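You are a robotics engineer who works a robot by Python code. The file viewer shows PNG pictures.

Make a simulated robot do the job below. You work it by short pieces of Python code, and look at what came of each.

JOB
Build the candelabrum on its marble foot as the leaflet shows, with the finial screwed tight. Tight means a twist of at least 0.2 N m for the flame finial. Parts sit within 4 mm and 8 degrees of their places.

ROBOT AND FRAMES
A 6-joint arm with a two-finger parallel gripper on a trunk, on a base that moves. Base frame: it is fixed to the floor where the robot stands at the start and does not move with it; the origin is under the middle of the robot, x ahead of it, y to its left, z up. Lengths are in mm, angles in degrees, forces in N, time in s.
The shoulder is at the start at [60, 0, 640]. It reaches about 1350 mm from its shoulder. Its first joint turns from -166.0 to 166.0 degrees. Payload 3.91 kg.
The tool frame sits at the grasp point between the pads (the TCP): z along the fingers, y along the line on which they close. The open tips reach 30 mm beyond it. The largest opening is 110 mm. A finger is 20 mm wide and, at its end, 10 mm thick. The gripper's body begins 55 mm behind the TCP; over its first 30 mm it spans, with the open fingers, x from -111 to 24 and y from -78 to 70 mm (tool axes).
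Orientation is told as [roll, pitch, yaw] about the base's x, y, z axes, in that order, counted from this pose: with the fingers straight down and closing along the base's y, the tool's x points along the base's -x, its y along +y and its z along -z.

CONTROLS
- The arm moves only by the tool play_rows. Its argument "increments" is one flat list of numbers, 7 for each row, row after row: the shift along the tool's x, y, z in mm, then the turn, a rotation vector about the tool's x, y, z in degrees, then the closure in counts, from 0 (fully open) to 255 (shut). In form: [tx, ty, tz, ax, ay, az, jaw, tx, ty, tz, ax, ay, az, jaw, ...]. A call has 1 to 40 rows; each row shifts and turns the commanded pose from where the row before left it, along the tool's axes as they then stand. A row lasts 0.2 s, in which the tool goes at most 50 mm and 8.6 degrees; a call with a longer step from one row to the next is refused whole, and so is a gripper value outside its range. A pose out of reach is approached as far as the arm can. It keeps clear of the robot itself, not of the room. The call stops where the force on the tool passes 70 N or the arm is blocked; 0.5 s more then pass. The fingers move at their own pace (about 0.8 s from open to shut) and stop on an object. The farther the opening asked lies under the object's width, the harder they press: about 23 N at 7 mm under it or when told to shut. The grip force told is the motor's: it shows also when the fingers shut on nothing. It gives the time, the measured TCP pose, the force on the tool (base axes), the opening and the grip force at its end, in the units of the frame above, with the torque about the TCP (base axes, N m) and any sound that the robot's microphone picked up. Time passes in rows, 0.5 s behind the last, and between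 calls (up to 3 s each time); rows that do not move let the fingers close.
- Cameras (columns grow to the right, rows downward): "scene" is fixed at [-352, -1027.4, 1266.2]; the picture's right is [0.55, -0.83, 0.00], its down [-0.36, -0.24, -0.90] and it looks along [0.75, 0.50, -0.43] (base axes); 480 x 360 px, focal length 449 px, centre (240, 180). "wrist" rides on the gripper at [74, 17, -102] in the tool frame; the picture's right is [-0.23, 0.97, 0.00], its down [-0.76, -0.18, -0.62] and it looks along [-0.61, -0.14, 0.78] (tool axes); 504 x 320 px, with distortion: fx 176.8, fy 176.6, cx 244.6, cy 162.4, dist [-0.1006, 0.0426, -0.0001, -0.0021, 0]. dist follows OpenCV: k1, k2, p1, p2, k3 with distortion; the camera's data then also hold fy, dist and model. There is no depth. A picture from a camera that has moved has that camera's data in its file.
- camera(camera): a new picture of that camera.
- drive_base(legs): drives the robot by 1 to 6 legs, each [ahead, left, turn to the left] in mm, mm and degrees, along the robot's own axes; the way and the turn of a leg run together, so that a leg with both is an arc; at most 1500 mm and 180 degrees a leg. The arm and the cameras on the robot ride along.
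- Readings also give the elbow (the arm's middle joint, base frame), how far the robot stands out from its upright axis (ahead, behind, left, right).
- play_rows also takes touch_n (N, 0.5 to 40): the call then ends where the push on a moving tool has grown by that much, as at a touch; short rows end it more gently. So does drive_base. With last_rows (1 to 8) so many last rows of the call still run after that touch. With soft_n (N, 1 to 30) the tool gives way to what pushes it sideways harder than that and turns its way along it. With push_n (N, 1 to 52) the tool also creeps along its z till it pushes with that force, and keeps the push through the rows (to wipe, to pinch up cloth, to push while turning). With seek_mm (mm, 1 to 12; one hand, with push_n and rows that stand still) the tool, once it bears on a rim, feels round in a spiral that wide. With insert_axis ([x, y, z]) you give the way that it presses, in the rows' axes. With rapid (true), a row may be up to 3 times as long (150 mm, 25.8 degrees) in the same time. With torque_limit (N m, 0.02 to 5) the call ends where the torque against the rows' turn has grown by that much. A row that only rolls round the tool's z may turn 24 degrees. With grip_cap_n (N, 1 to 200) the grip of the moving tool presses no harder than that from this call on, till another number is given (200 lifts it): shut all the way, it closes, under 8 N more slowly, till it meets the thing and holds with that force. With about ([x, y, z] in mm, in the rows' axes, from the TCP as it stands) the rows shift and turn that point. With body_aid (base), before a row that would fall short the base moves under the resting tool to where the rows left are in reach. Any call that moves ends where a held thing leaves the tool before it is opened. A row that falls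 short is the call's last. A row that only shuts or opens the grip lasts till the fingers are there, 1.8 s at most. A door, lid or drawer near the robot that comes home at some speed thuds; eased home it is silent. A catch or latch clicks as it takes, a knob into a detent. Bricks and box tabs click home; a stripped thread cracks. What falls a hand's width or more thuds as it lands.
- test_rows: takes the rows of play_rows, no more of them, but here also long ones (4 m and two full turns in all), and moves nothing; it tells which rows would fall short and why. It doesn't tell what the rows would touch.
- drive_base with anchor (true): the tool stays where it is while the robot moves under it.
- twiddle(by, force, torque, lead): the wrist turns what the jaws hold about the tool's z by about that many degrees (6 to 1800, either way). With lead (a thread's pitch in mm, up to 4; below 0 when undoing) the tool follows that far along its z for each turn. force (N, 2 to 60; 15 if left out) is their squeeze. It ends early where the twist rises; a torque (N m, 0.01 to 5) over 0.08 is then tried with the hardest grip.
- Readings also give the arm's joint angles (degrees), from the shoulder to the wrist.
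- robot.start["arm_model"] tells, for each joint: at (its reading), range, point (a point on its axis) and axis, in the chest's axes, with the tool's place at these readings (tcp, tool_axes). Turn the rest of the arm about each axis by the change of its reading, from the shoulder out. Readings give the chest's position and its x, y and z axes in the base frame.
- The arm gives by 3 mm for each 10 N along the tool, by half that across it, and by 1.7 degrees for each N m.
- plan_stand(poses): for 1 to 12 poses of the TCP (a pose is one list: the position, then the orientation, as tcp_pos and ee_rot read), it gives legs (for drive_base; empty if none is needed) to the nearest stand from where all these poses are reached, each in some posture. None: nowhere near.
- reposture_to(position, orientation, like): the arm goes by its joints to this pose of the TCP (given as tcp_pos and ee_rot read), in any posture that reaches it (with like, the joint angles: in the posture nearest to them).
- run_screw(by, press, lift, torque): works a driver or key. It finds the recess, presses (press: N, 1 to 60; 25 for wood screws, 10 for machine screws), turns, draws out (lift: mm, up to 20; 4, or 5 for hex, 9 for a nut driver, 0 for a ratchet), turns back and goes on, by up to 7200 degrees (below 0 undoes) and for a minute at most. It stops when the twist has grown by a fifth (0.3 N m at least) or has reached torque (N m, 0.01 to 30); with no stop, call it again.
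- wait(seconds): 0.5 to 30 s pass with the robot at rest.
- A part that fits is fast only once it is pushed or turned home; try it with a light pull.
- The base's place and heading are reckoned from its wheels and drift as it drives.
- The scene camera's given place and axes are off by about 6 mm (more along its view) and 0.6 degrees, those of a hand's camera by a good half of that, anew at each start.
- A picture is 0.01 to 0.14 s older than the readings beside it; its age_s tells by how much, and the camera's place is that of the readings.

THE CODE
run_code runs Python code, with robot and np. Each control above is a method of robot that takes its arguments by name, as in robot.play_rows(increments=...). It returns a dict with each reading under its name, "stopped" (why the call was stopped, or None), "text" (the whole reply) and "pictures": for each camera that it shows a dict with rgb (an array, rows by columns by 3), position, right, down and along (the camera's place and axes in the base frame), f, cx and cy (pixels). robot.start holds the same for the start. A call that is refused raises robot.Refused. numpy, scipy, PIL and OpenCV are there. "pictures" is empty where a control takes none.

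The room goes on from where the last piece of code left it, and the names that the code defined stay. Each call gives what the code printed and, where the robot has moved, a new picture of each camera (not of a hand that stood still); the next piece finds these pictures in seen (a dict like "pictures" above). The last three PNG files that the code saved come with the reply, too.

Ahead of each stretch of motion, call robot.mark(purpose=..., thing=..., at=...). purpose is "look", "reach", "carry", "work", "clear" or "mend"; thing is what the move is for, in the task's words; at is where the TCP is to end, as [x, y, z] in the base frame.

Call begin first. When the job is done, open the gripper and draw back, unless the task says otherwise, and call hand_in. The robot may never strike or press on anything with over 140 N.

Request:
begin()

```text
The code runs in /workdir/runs/start0.
time_s: 0.0
tcp_pos: [593.0, 17.6, 1069.8]
ee_rot: [0.0, -0.1, 0.1]
contact_force: [0.1, -0.1, 0.5]
moment: [0.01, -0.02, -0.01]
finger_gap: 109.8
finger_force: 0.1
joint angles: [-1.9, -6.1, 0.0, 96.4, 0.0, 89.6, 1.8]
elbow: [41.9, -0.7, 1235.6]
robot x, y, heading: [1.3, -0.2, 0.0]
stands out: [709.0, 305.0, 305.0, 305.0]
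chest position: [61.0, 0.8, 639.0]
chest axes: [[1.0, 0.0, -0.0025], [0.0, 1.0, 0.0], [0.0025, 0.0, 1.0]]
at 0 s; pictures: scene, wrist
```

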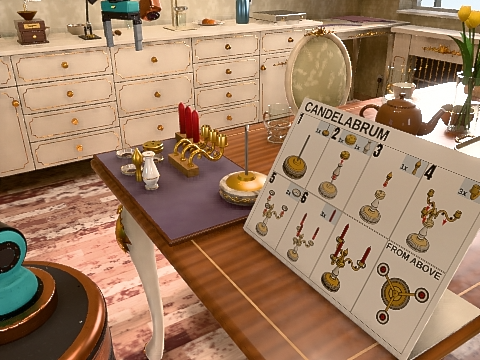

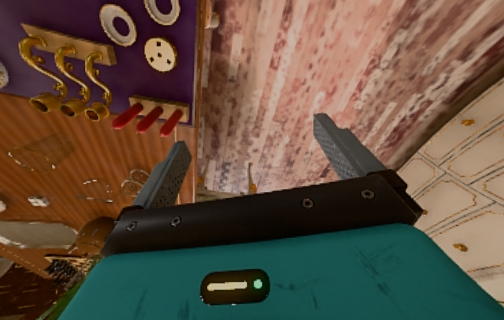

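```python
from PIL import Image
import cv2, os, json
print(robot.start.keys())
for k,v in robot.start.items():
    if k not in ('pictures',): print(k, v)
p=robot.start['pictures']
for c in p:
    print(c, {k:(v if k!='rgb' else v.shape) for k,v in p[c].items()})
def crop(rgb, box, s, name):
    im=Image.fromarray(rgb).crop(box)
    im=im.resize((int(im.width*s),int(im.height*s)),Image.LANCZOS); im.save(name)
crop(p['scene']['rgb'],(235,90,480,360),5,'a.png')
crop(p['scene']['rgb'],(90,90,290,250),6,'b.png')
crop(p['wrist']['rgb'],(0,0,252,160),5,'c.png')
```

```text
dict_keys(['stopped', 'text', 'time_s', 'tcp_pos', 'ee_rot', 'contact_force', 'moment', 'finger_gap', 'finger_force', 'joint angles', 'elbow', 'robot x, y, heading', 'stands out', 'chest position', 'chest axes', 'pictures', 'arm_model'])
stopped None
text time_s: 0.0
tcp_pos: [593.0, 17.6, 1069.8]
ee_rot: [0.0, -0.1, 0.1]
contact_force: [0.1, -0.1, 0.5]
moment: [0.01, -0.02, -0.01]
finger_gap: 109.8
finger_force: 0.1
joint angles: [-1.9, -6.1, 0.0, 96.4, 0.0, 89.6, 1.8]
elbow: [41.9, -0.7, 1235.6]
robot x, y, heading: [1.3, -0.2, 0.0]
stands out: [709.0, 305.0, 305.0, 305.0]
chest position: [61.0, 0.8, 639.0]
chest axes: [[1.0, 0.0, -0.0025], [0.0, 1.0, 0.0], [0.0025, 0.0, 1.0]]
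time_s 0.0
tcp_pos [593.0, 17.6, 1069.8]
ee_rot [0.0, -0.1, 0.1]
contact_force [0.1, -0.1, 0.5]
moment [0.01, -0.02, -0.01]
finger_gap 109.8
finger_force 0.1
joint angles [-1.9, -6.1, 0.0, 96.4, 0.0, 89.6, 1.8]
elbow [41.9, -0.7, 1235.6]
robot x, y, heading [1.3, -0.2, 0.0]
stands out [709.0, 305.0, 305.0, 305.0]
chest position [61.0, 0.8, 639.0]
chest axes [[1.0, 0.0, -0.0025], [0.0, 1.0, 0.0], [0.0025, 0.0, 1.0]]
arm_model {'at': [-1.86, -6.07, 0.0, 96.36, 0.01, 89.57, 1.8], 'range': [[-164.0, 164.0], [-84.0, 118.0], [0.0, 0.0], [2.0, 147.0], [-164.0, 164.0], [-115.0, 115.0], [-172.0, 172.0]], 'point': [[-1.2, 0.0, -149.3], [-1.6, 0.0, 0.7], [-20.8, -0.6, 177.5], [-19.8, -0.6, 595.0], [155.3, 5.1, 640.8], [527.2, 17.2, 639.8], [527.6, 17.2, 569.8]], 'axis': [[0.0025, 0.0, -1.0], [-0.0324, 0.9995, 0.0], [0.0, 0.0, 0.0], [-0.0324, 0.9995, 0.0], [0.9995, 0.0324, -0.0026], [-0.0324, 0.9995, 0.0001], [0.0049, 0.0003, -1.0]], 'slides': [False, False, False, False, False, False, False], 'tcp': [528.2, 17.2, 434.8], 'tool_axes': [[-1.0, -0.0011, -0.0049], [-0.0011, 1.0, 0.0003], [0.0049, 0.0003, -1.0]]}
scene {'position': array([ -352. , -1027.4,  1266.2]), 'right': array([ 0.5518, -0.8339,  0.    ]), 'down': array([-0.3566, -0.236 , -0.904 ]), 'along': array([ 0.7539,  0.4989, -0.4276]), 'f': 448.7, 'cx': 240.0, 'cy': 180.0, 'age_s': 0.055, 'rgb': (360, 480, 3)}
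wrist {'position': array([ 518.3,   35.3, 1173.1]), 'right': array([2.245e-01, 9.745e-01, 2.000e-04]), 'down': array([ 0.7625, -0.1758,  0.6225]), 'along': array([ 0.6067, -0.1396, -0.7825]), 'f': 176.8, 'cx': 244.6, 'cy': 162.4, 'fy': 176.6, 'dist': array([-1.006e-01,  4.260e-02, -1.000e-04, -2.100e-03,  0.000e+00]), 'model': 'radial', 'age_s': 0.041, 'rgb': (320, 504, 3)}
at 0 s; pictures: a.png, b.png, c.png
```

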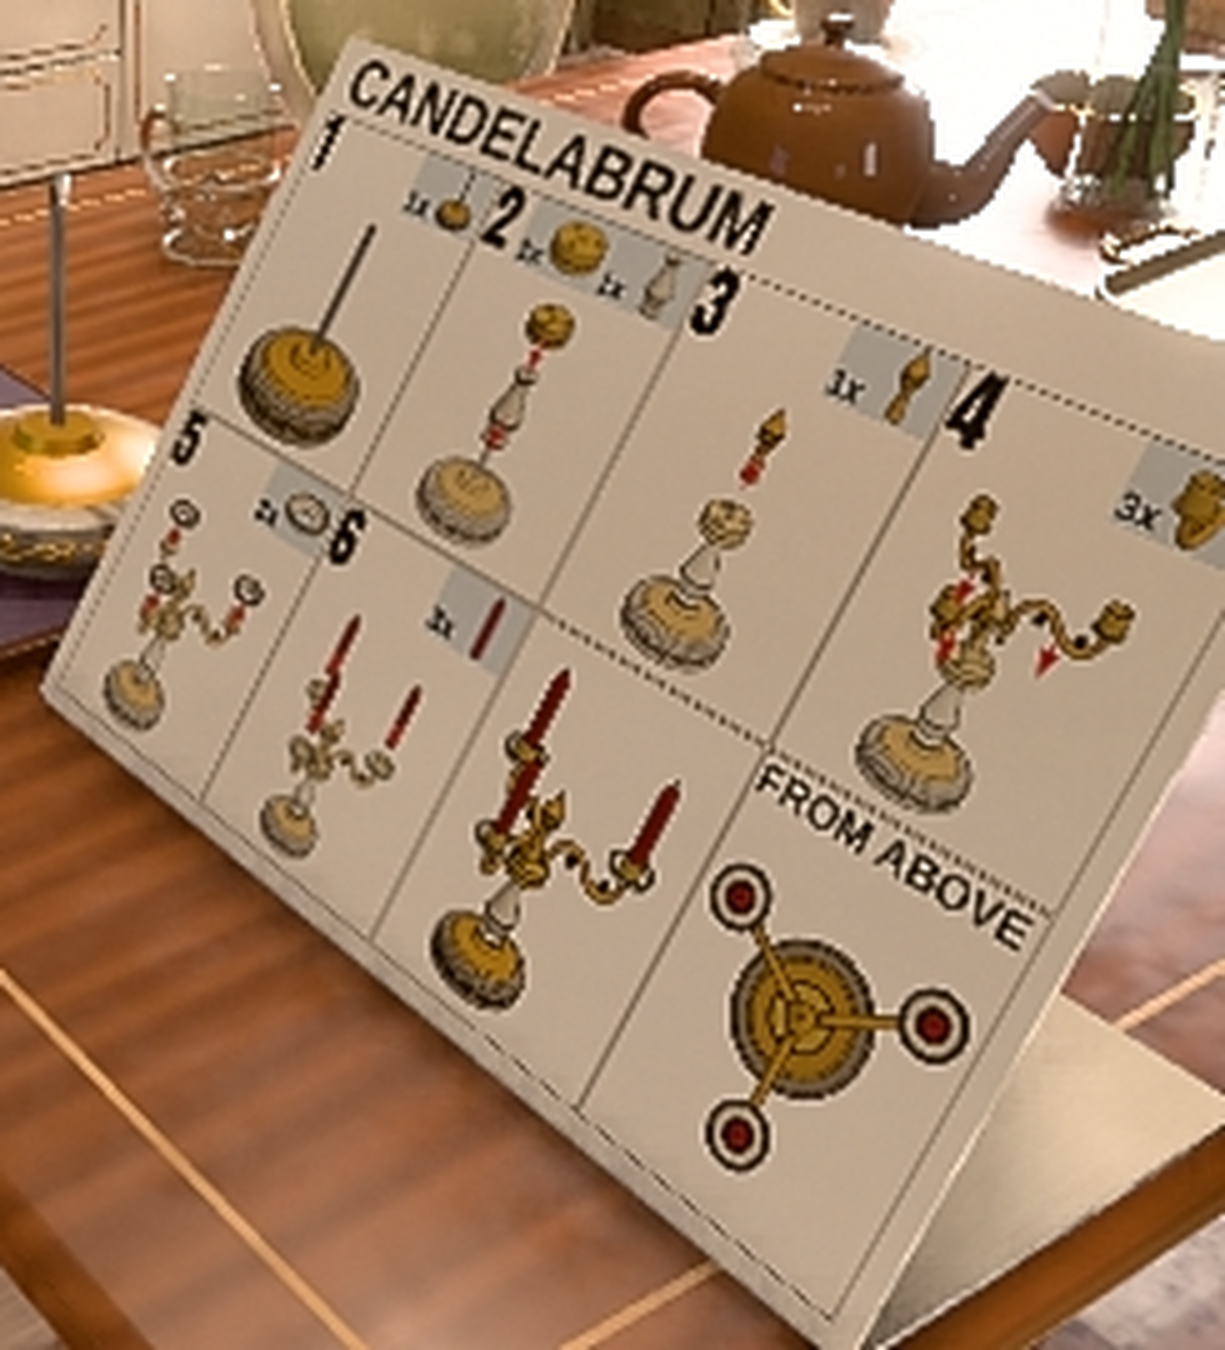

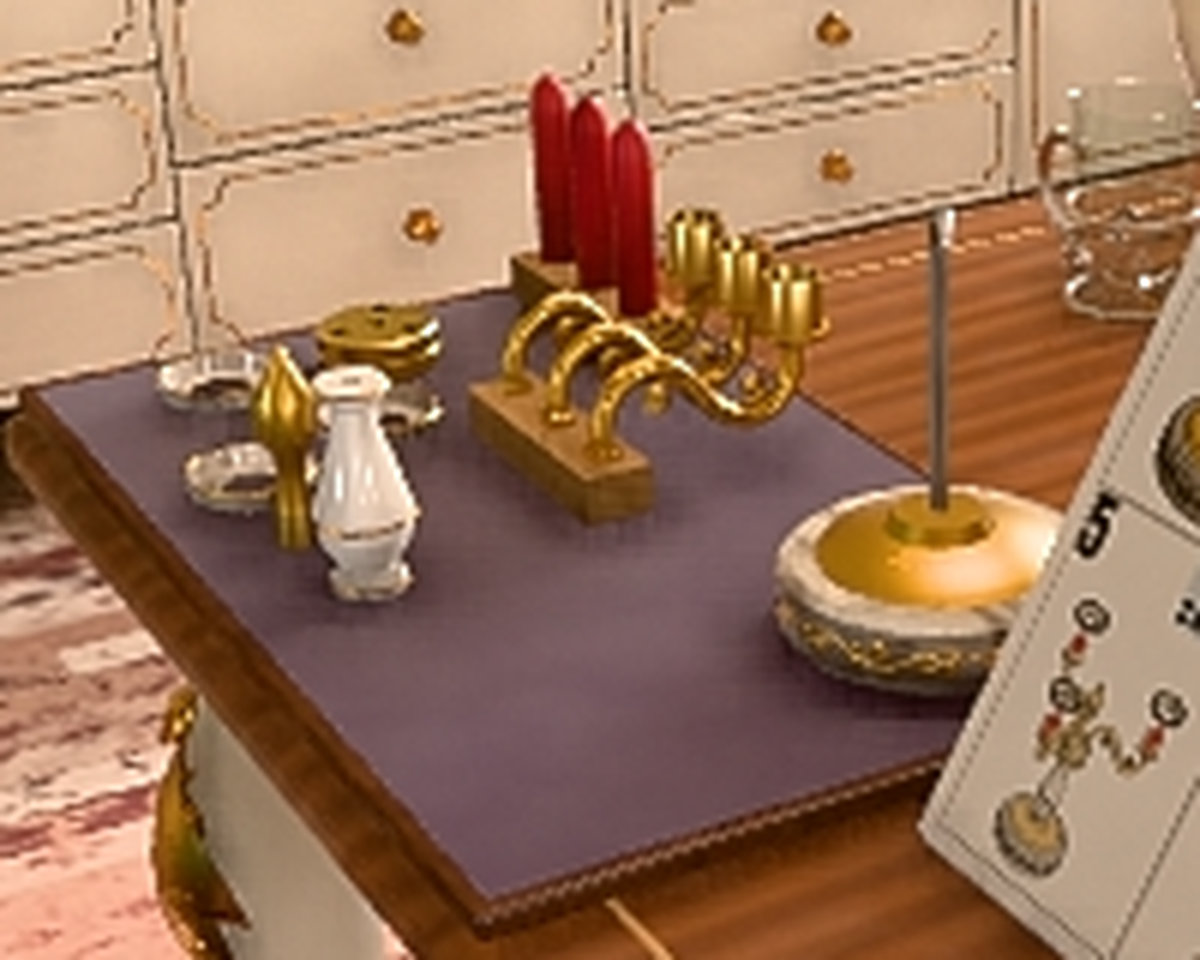

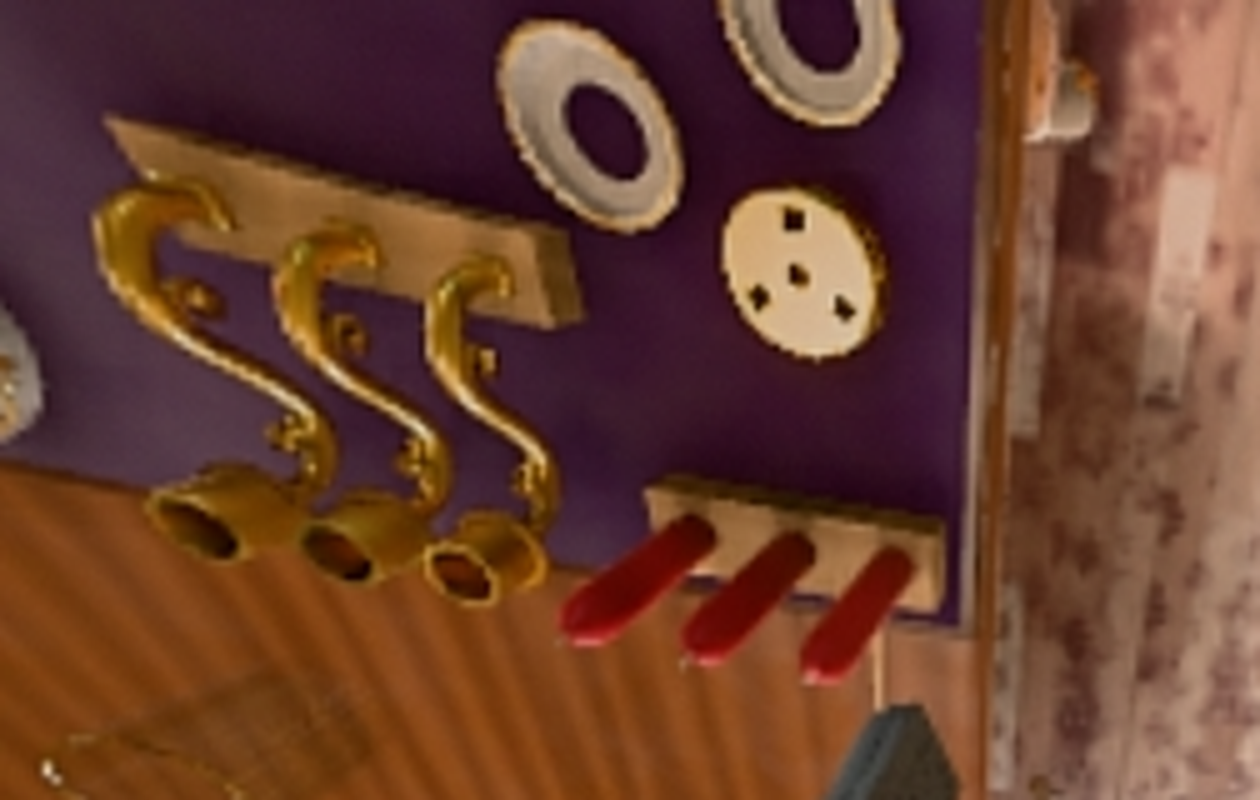

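```python
S0=p['scene']; W0=p['wrist']
ims=[robot.camera(camera='scene')['pictures']['scene']['rgb'].astype(float) for i in range(6)]
print(np.std(ims,axis=0).mean())
savg=np.mean(ims,axis=0).astype(np.uint8)
src=np.float32([[306,97],[512,170],[408,362],[243,229]])
dst=np.float32([[0,0],[1600,0],[1600,1150],[0,1150]])
H=cv2.getPerspectiveTransform(src,dst)
Image.fromarray(cv2.warpPerspective(savg,H,(1600,1150),flags=cv2.INTER_CUBIC)).save('a.png')
crop(savg,(105,95,235,200),10,'b.png')
```

```text
0.6588403145244285
at 0 s; pictures: a.png, b.png
```

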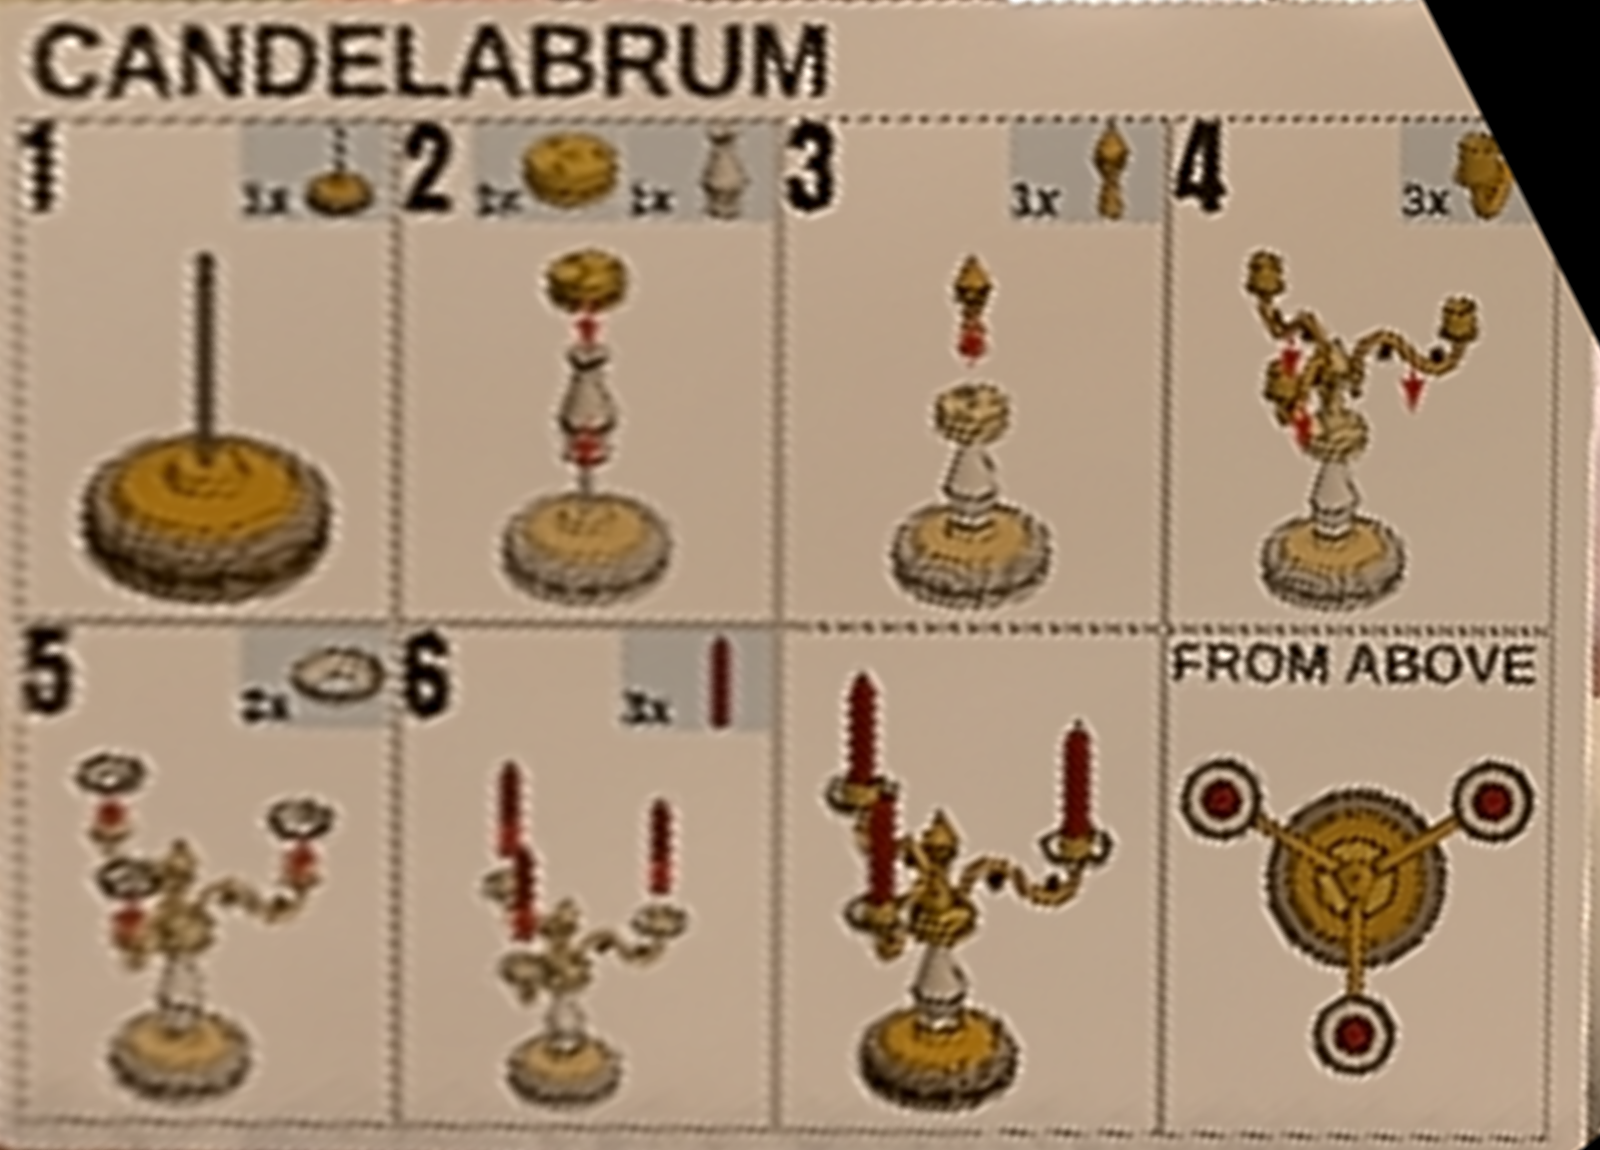

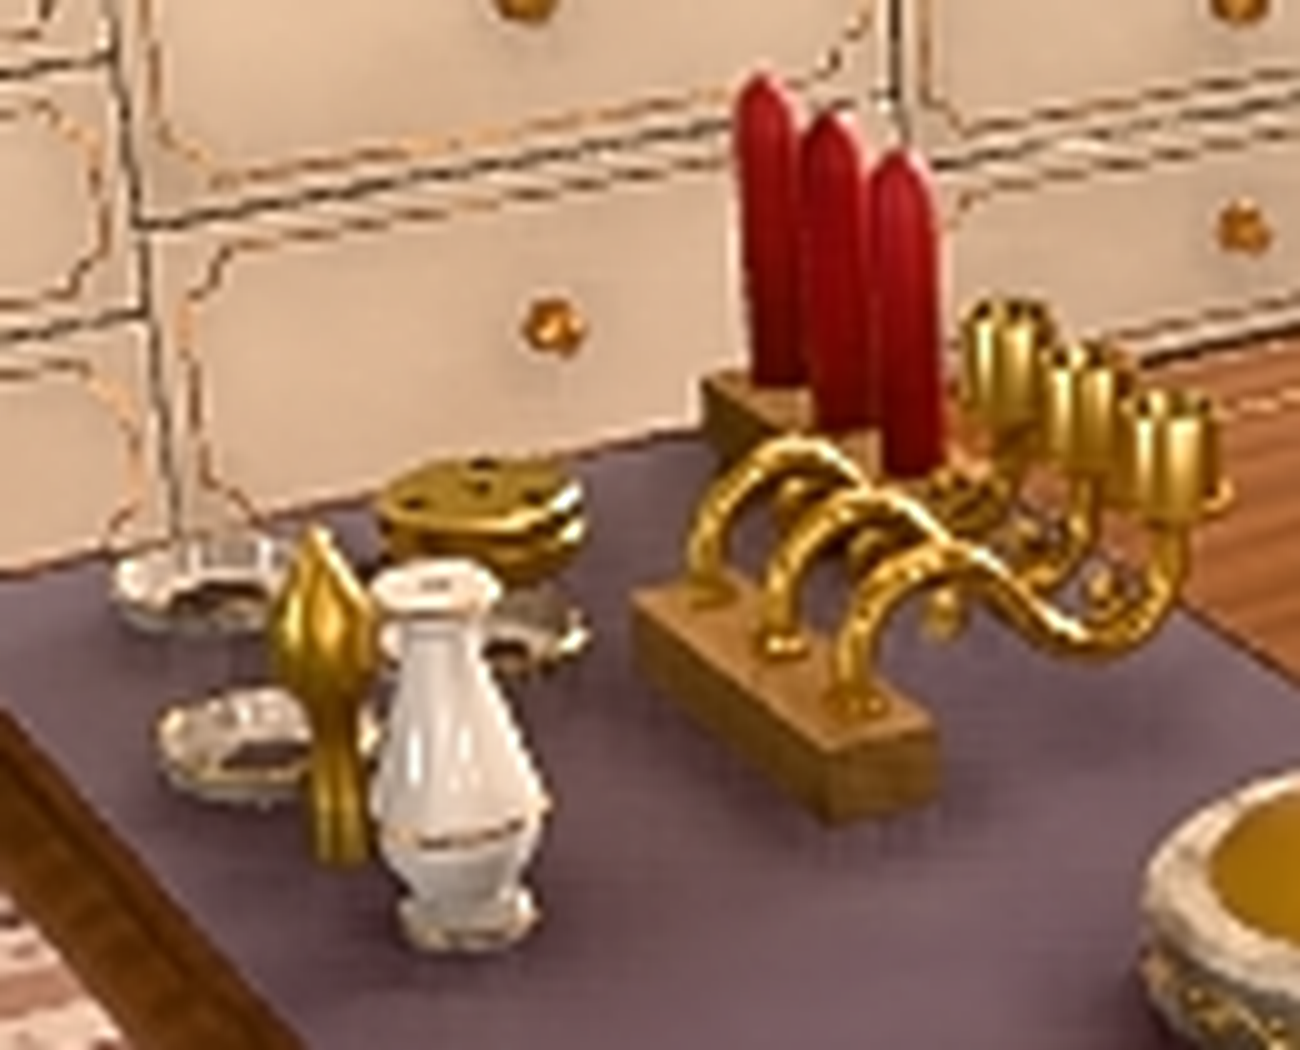

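```python
from scipy.spatial.transform import Rotation as Rot
np.set_printoptions(precision=2,suppress=True,linewidth=150)
def K(c): return np.array([[c['f'],0,c['cx']],[0,c.get('fy',c['f']),c['cy']],[0,0,1.]])
def Rc(c): return np.array([c['right'],c['down'],c['along']],float)
def ray(c,uv):
    uv=np.array(uv,float).reshape(-1,1,2)
    d=np.array(c.get('dist',np.zeros(5)),float)
    n=cv2.undistortPointsIter(uv,K(c),d,None,None,(cv2.TERM_CRITERIA_COUNT|cv2.TERM_CRITERIA_EPS,100,1e-9)).reshape(-1,2)
    v=np.c_[n,np.ones(len(n))]@Rc(c)
    v/=np.linalg.norm(v,axis=1)[:,None]
    return v if len(v)>1 else v[0]
def proj(c,P):
    P=np.array(P,float).reshape(-1,3)
    q=(P-c['position'])@Rc(c).T
    x=q[:,0]/q[:,2]; y=q[:,1]/q[:,2]
    k1,k2,p1,p2,k3=c.get('dist',np.zeros(5))
    r2=x*x+y*y; f=1+k1*r2+k2*r2**2+k3*r2**3
    xd=x*f+2*p1*x*y+p2*(r2+2*x*x); yd=y*f+p1*(r2+2*y*y)+2*p2*x*y
    o=np.c_[c['f']*xd+c['cx'],c.get('fy',c['f'])*yd+c['cy']]
    return o if len(o)>1 else o[0]
def onz(c,uv,z):
    v=np.atleast_2d(ray(c,uv)); t=(z-c['position'][2])/v[:,2]
    o=c['position']+v*t[:,None]
    return o if len(o)>1 else o[0]
def tri(obs):
    A=np.zeros((3,3));b=np.zeros(3)
    for c,uv in obs:
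        v=ray(c,uv);M=np.eye(3)-np.outer(v,v);A+=M;b+=M@c['position']
    P=np.linalg.solve(A,b)
    return P,np.array([np.linalg.norm(np.cross(ray(c,uv),P-c['position'])) for c,uv in obs])
sb=lambda x,y:(105+x/10,95+y/10)
wc=lambda x,y:(x/5,y/5)
for n,a,b in [('hub',sb(482,487),wc(798,274)),('c1',sb(762,72),wc(815,678)),('c2',sb(829,108),wc(695,658)),('c3',sb(900,148),wc(570,637)),
  ('cup1',sb(1005,312),wc(462,573)),('cup2',sb(1085,355),wc(335,555)),('cup3',sb(1172,402),wc(195,527)),('rackc',sb(832,752),wc(105,117)),('rackc2',sb(632,595),wc(535,230)),('pan',sb(205,580),wc(812,20))]:
    print(n,*tri([(S0,a),(W0,b)]))
```

```text
hub [ 526.55 -133.76  800.26] [7.95 7.95]
c1 [ 644.73 -149.87  897.3 ] [6.95 6.95]
c2 [ 626.79 -190.42  896.6 ] [7.17 7.17]
c3 [ 607.95 -232.11  895.86] [7.15 7.15]
cup1 [ 583.76 -286.42  863.57] [7.53 7.53]
cup2 [ 565.86 -327.82  864.18] [7.14 7.14]
cup3 [ 547.19 -369.26  863.68] [8.11 8.11]
rackc [ 440.15 -336.72  796.91] [7.86 7.86]
rackc2 [ 490.36 -223.53  797.97] [8.4 8.4]
pan [457.69 -94.1  787.51] [4.65 4.65]
at 0 s; pictures: none, as the robot has not moved
```

```python
for z in (765,772,780):
    print(z)
    for n,uv in [('vase',sb(468,925)),('finial',sb(340,855)),('panA',sb(262,750)),('panB',sb(205,595)),('panC',sb(490,640)),('rackbot',sb(832,820)),('matc1',(90+485/6,90+900/6)),('matc2',(90+35/6,90+388/6)),('leafl',(243,229))]:
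        print(n,onz(S0,uv,z))
for z in (790,800,810,820): print('rodbase',onz(S0,(90+939/6,90+508/6),z))
for z in (920,930,940,950): print('rodtop',onz(S0,(90+941/6,90+212/6),z))
def topview(c,z,x0,x1,y0,y1,s=2,rgb=None):
    # picture: up = +x, left = +y
    xs=np.arange(x1,x0,-1/s); ys=np.arange(y1,y0,-1/s)
    X,Y=np.meshgrid(xs,ys,indexing='ij')
    P=np.c_[X.ravel(),Y.ravel(),np.full(X.size,z)]
    uv=proj(c,P).reshape(X.shape+(2,)).astype(np.float32)
    q=((P-c['position'])@Rc(c).T); bad=((q[:,2]<=0)|(np.hypot(q[:,0],q[:,1])>2.2*q[:,2])).reshape(X.shape)
    uv[bad]=-10
    return cv2.remap(c['rgb'] if rgb is None else rgb,uv[...,0]-0.5,uv[...,1]-0.5,cv2.INTER_CUBIC)
Image.fromarray(np.vstack([topview(S0,772,300,800,-700,0,1.5),topview(W0,772,300,800,-700,0,1.5)])).save('a.png')
crop(W0['rgb'],(0,0,504,320),3,'b.png')
crop(savg,(70,0,190,70),10,'c.png')
```

```text
765
vase [ 371.96 -281.48  765.  ]
finial [ 383.88 -224.81  765.  ]
panA [ 420.55 -158.52  765.  ]
panB [491.75 -61.42 765.  ]
panC [ 512.83 -156.13  765.  ]
rackbot [ 471.43 -317.91  765.  ]
matc1 [ 215.61 -482.88  765.  ]
matc2 [442.26  10.98 765.  ]
leafl [ 332.35 -582.16  765.  ]
772
vase [ 361.85 -291.9   772.  ]
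finial [ 373.6  -236.02  772.  ]
panA [ 409.76 -170.65  772.  ]
panB [479.96 -74.92 772.  ]
panC [ 500.75 -168.3   772.  ]
rackbot [ 459.93 -327.82  772.  ]
matc1 [ 207.68 -490.49  772.  ]
matc2 [431.17  -3.52 772.  ]
leafl [ 322.79 -588.38  772.  ]
780
vase [ 350.29 -303.8   780.  ]
finial [ 361.85 -248.83  780.  ]
panA [ 397.43 -184.52  780.  ]
panB [466.49 -90.33 780.  ]
panC [ 486.95 -182.21  780.  ]
rackbot [ 446.79 -339.14  780.  ]
matc1 [ 198.62 -499.18  780.  ]
matc2 [418.49 -20.09 780.  ]
leafl [ 311.87 -595.49  780.  ]
rodbase [ 523.2  -468.07  790.  ]
rodbase [ 504.82 -479.82  800.  ]
rodbase [ 486.44 -491.56  810.  ]
rodbase [ 468.07 -503.31  820.  ]
rodtop [ 526.69 -465.83  920.  ]
rodtop [ 501.31 -482.05  930.  ]
rodtop [ 475.93 -498.27  940.  ]
rodtop [ 450.54 -514.49  950.  ]
at 0 s; pictures: a.png, b.png, c.png
```

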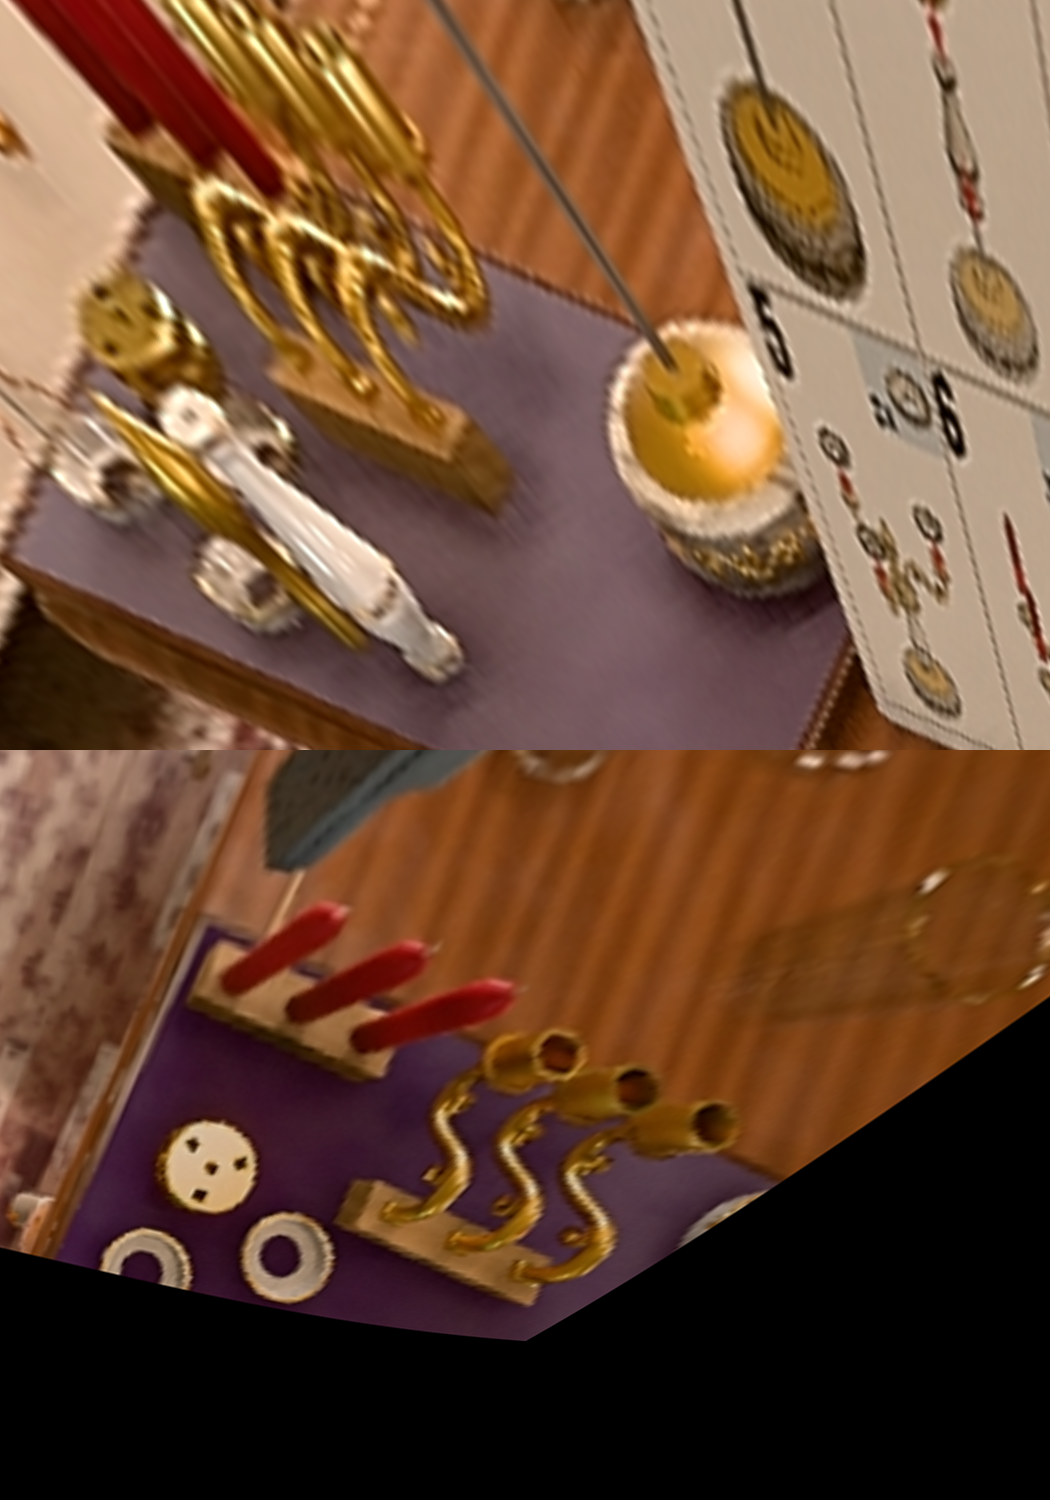

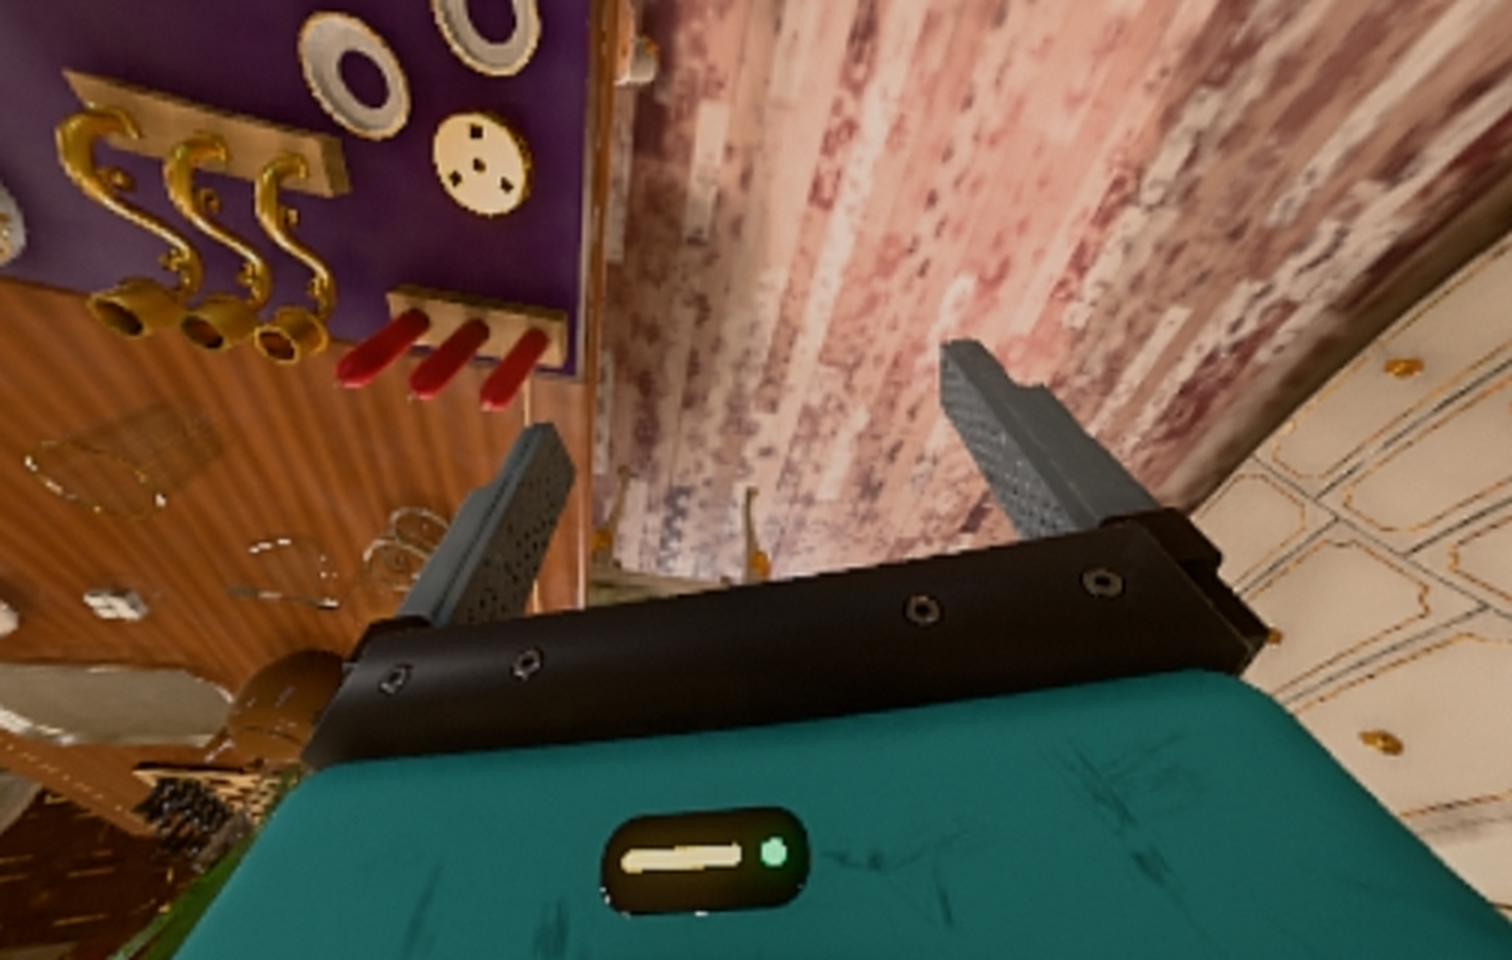

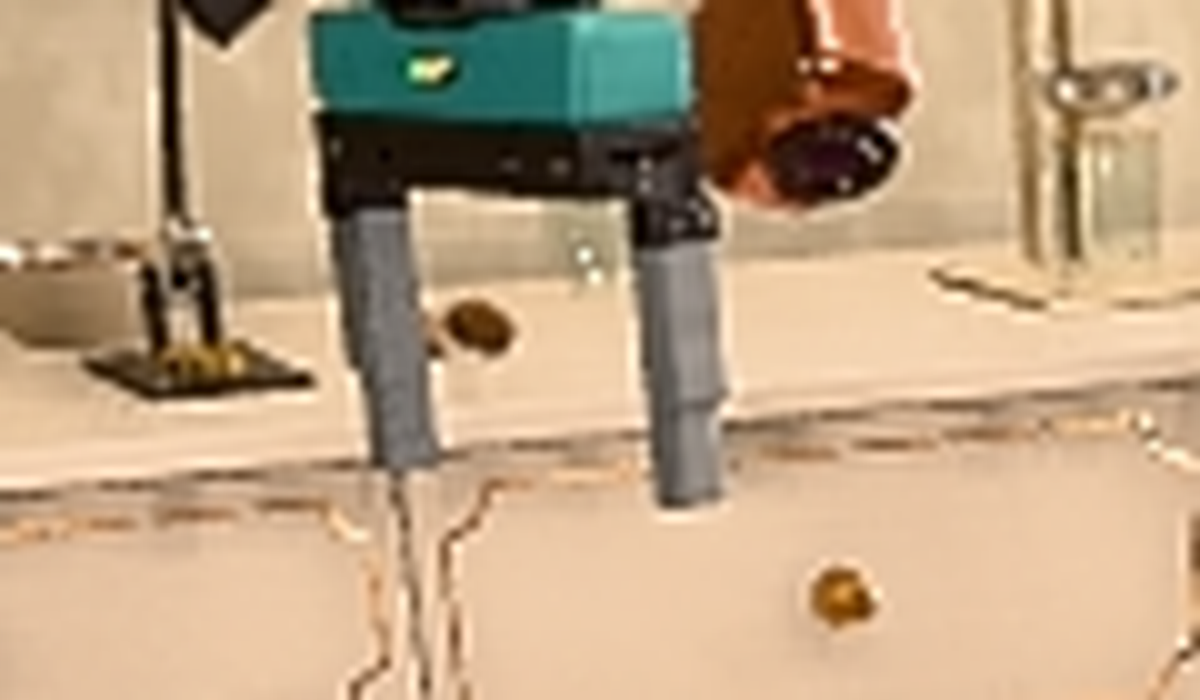

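```python
A=onz(S0,(243,229),768);B=onz(S0,(406.5,360),768)
e=(B-A)/np.linalg.norm(B-A)
v=ray(S0,(306,97)); t=((A-S0['position'])@e)/(v@e); C=S0['position']+t*v
print(A,B,C,e)
R0=np.diag([-1.,1,-1])
def Rtool(rpy): return Rot.from_euler('xyz',rpy,degrees=True).as_matrix()@R0
st=robot.start
Rt=Rtool(st['ee_rot']); pt=np.array(st['tcp_pos'])
print('cam in tool',Rt.T@(W0['position']-pt)); print(np.round(Rc(W0)@Rt,4).tolist())
def draw(c,pts,box,s,name,lines=(),rgb=None,col=(0,255,0)):
    im=Image.fromarray(c['rgb'] if rgb is None else rgb).crop(box)
    im=np.array(im.resize((int(im.width*s),int(im.height*s)),Image.BICUBIC))
    f=lambda P:(np.atleast_2d(proj(c,P))-np.array(box[:2]))*s
    if len(pts):
        for q in f(pts): cv2.circle(im,(int(round(q[0])),int(round(q[1]))),2,col,-1)
    for L in lines:
        cv2.polylines(im,[np.round(f(L)*16).astype(np.int32)],False,col,1,cv2.LINE_AA,4)
    if name: Image.fromarray(im).save(name)
    return im
L=[]
for sg in (1,-1):
    q=np.array([[10,54.9*sg,-50],[10,54.9*sg,30],[10,64.9*sg,30],[-10,64.9*sg,30],[-10,54.9*sg,30],[10,54.9*sg,30],[-10,54.9*sg,30],[-10,54.9*sg,-50]])
    L.append(q@Rt.T+pt)
draw(W0,[],(120,90,420,230),5,'a.png',L)
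draw(S0,[],(90,0,160,70),12,'b.png',L);
```

```text
[ 328.25 -584.83  768.  ] [ 162.19 -967.64  768.  ] [ 467.79 -645.36 1029.3 ] [-0.4  -0.92  0.  ]
cam in tool [  74.49   17.83 -103.43]
[[-0.2262, 0.9741, 0.0002], [-0.7633, -0.1771, -0.6212], [-0.6051, -0.1407, 0.7836]]
at 0 s; pictures: a.png, b.png
```

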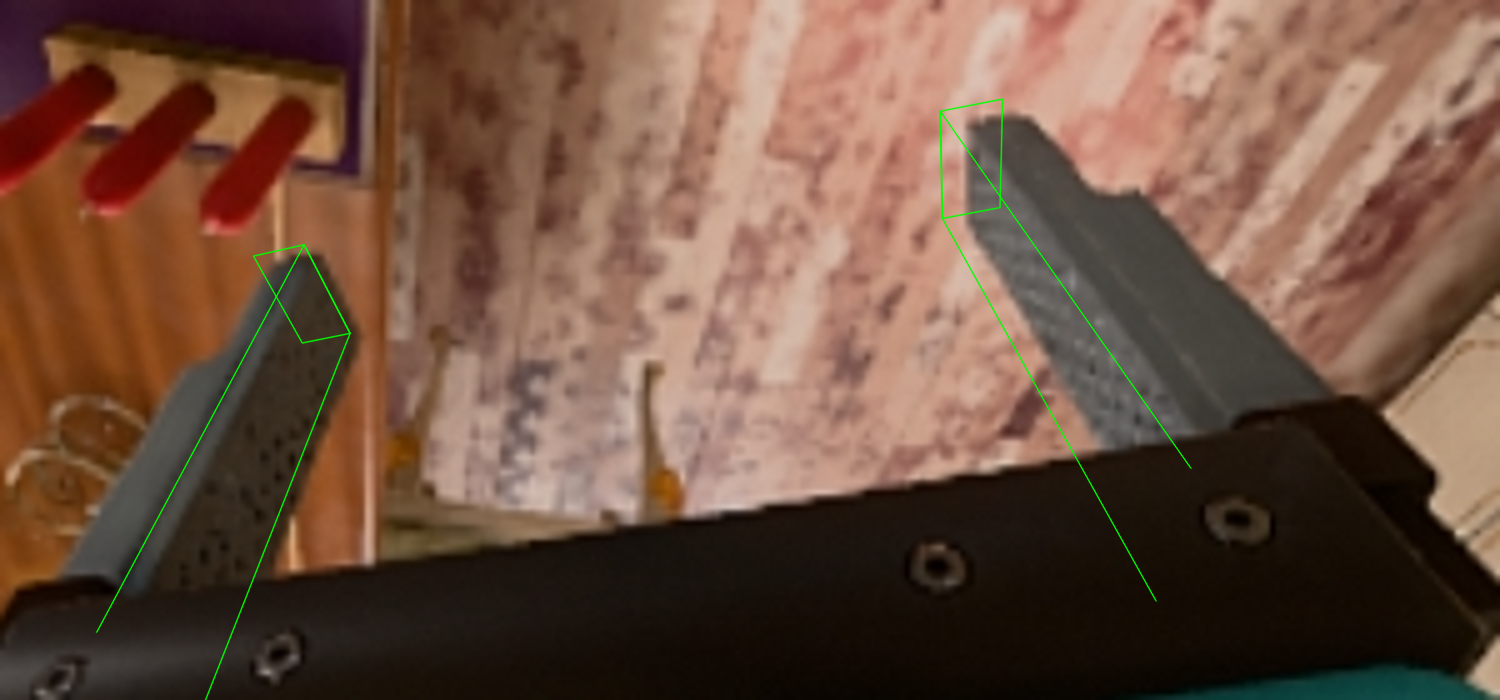

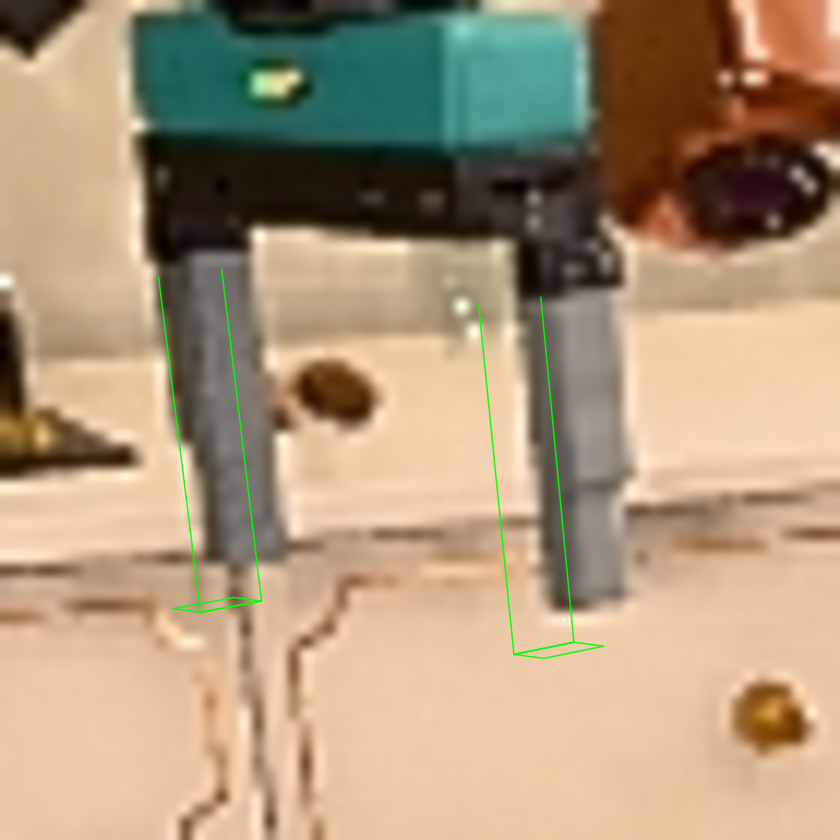

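```python
from scipy.spatial.transform import Slerp
V=[dict(w=W0,s=dict(S0,rgb=savg),p=pt,R=Rt,gap=st['finger_gap'])]
last=st; JAW=0
def jaw_for(gap): return int(round(np.clip(255*(1-gap/110.),0,255)))
def pose(r=None):
    r=r or last
    return np.array(r['tcp_pos'],float),Rtool(r['ee_rot'])
def show(r):
    print('t',r['time_s'],'p',r['tcp_pos'],'rot',r['ee_rot'],'F',r['contact_force'],'M',r['moment'],'gap',r['finger_gap'],r['finger_force'],'stop',r['stopped'],'J',r['joint angles'])
    known=('time_s','tcp_pos','ee_rot','contact_force','moment','finger_gap','finger_force','joint angles','elbow','robot x','stands out','chest')
    for l in r['text'].splitlines():
        if not l.startswith(known): print('   >',l)
def mkrows(wps,rpy=None,jaw=None,vmax=36.,wmax=7.5,acc=14.,blend=30.,rspan=(0,1),jspan=(0,0.6),start=None):
    p0,Ra=start or pose()
    Rb=Ra if rpy is None else (Rtool(rpy) if np.ndim(rpy)==1 else rpy)
    P=[p0]+[np.array(w,float) for w in wps]
    D=[P[0]]
    for i in range(1,len(P)-1):
        a,b,c=P[i-1],P[i],P[i+1]
        la,lc=np.linalg.norm(a-b),np.linalg.norm(c-b)
        bl=blend if np.isscalar(blend) else blend[i-1]
        d1=min(bl,la*0.5);d2=min(bl,lc*0.5)
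        q0=b+(a-b)/max(la,1e-9)*d1;q2=b+(c-b)/max(lc,1e-9)*d2
        for t in np.linspace(0,1,15): D.append((1-t)**2*q0+2*t*(1-t)*b+t*t*q2)
    D.append(P[-1]);D=np.array(D)
    s=np.r_[0,np.cumsum(np.linalg.norm(np.diff(D,axis=0),axis=1))];Ltot=max(s[-1],1e-6)
    # rotation: about the vertical by the yaw difference as given, the rest by the shortest way
    y0=Rot.from_matrix(Ra@R0).as_euler('xyz',degrees=True)[2]
    dy=mkrows.dyaw if mkrows.dyaw is not None else (Rot.from_matrix(Rb@R0).as_euler('xyz',degrees=True)[2]-y0+180)%360-180
    mkrows.dyaw=None
    rest=Rot.from_matrix((Rot.from_euler('z',dy,degrees=True).as_matrix()@Ra).T@Rb).as_rotvec()
    ang=np.hypot(dy,np.degrees(np.linalg.norm(rest)))
    u=np.linspace(0,1,801)
    g=np.clip((u-rspan[0])/(rspan[1]-rspan[0]),0,1)
    if rspan!=(0,1): g=0.5*g+0.5*(3*g*g-2*g**3)
    cost=np.r_[0,np.cumsum(np.maximum(np.diff(u)*Ltot,np.diff(g)*ang*vmax/wmax))];Ct=cost[-1]
    n=1
    while True:
        k=np.arange(n); vel=np.minimum(vmax,np.minimum(acc*(k+0.6),acc*(n-k-0.4)))
        if vel.sum()>=Ct: break
        n+=1
    uu=np.interp(np.cumsum(vel)/vel.sum()*Ct,cost,u)
    rows=[];pp,Rp=p0,Ra
    for x in uu:
        q=np.array([np.interp(x*Ltot,s,D[:,j]) for j in range(3)]); gg=np.interp(x,u,g)
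        Rq=Rot.from_euler('z',dy*gg,degrees=True).as_matrix()@Ra@Rot.from_rotvec(rest*gg).as_matrix()
        j=JAW if (jaw is None or x<jspan[0]) else jaw
        rows.append(list(Rp.T@(q-pp))+list(Rot.from_matrix(Rp.T@Rq).as_rotvec(degrees=True))+[j])
        pp,Rp=q,Rq
    return rows
def play(rows,rec=True,**kw):
    global last,JAW
    r=robot.play_rows(increments=[float(x) for row in rows for x in row],**kw)
    last=r;JAW=rows[-1][6];show(r)
    if rec: record(r)
    return r
def record(r):
    w=robot.camera(camera='wrist'); s=robot.camera(camera='scene')
    p_,R_=pose(w if 'tcp_pos' in w else r)
    V.append(dict(w=w['pictures']['wrist'],s=s['pictures']['scene'],p=p_,R=R_,gap=r['finger_gap'],r=r)); print('view',len(V)-1)
def go(wps,rpy=None,jaw=None,kw={},**k):
    rows=mkrows(wps,rpy,jaw,**k); print(len(rows),'rows')
    return play(rows,**kw)
rows=mkrows([[470,-125,1035],[385,-240,1000],[358,-292,940]],[0,0,-70])
print(robot.test_rows(increments=[float(x) for r in rows for x in r])['text'])
robot.mark(purpose='reach',thing='porcelain vase (stem)',at=[358,-292,900])
r=go([[470,-125,1035]],[0,0,-30])
print(robot.camera(camera='wrist')['text'])
crop(V[-1]['w']['rgb'],(0,0,504,320),3,'a.png')
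```

```text
Traceback (most recent call last):
  File "code6", line 65, in <module>
    rows=mkrows([[470,-125,1035],[385,-240,1000],[358,-292,940]],[0,0,-70])
  File "code6", line 30, in mkrows
    dy=mkrows.dyaw if mkrows.dyaw is not None else (Rot.from_matrix(Rb@R0).as_euler('xyz',degrees=True)[2]-y0+180)%360-180
                      ^^^^^^^^^^^
AttributeError: 'function' object has no attribute 'dyaw'
at 0 s; pictures: none, as the robot has not moved
```

```python
mkrows.dyaw=None
rows=mkrows([[470,-125,1035],[385,-240,1000],[358,-292,940]],[0,0,-70])
print(robot.test_rows(increments=[float(x) for r in rows for x in r])['text'])
robot.mark(purpose='reach',thing='porcelain vase (stem)',at=[358,-292,900])
r=go([[465,-120,1020]],[0,0,-30])
print(robot.camera(camera='wrist')['text'])
crop(V[-1]['w']['rgb'],(0,0,504,320),3,'a.png')
```

```text
every row is in reach
8 rows
t 3.0 p [464.6, -120.5, 1022.6] rot [-0.2, 0.0, -30.0] F [0.5, -0.6, -0.1] M [-0.02, -0.04, -0.03] gap 109.8 0.2 stop None J [16.5, -16.9, 0.0, 110.9, -0.2, 85.9, 13.5]
   > joints allow a turn about the tool's z of: [150.0, -180.0]
view 1
taken
at 3 s; pictures: scene, wrist, a.png
```

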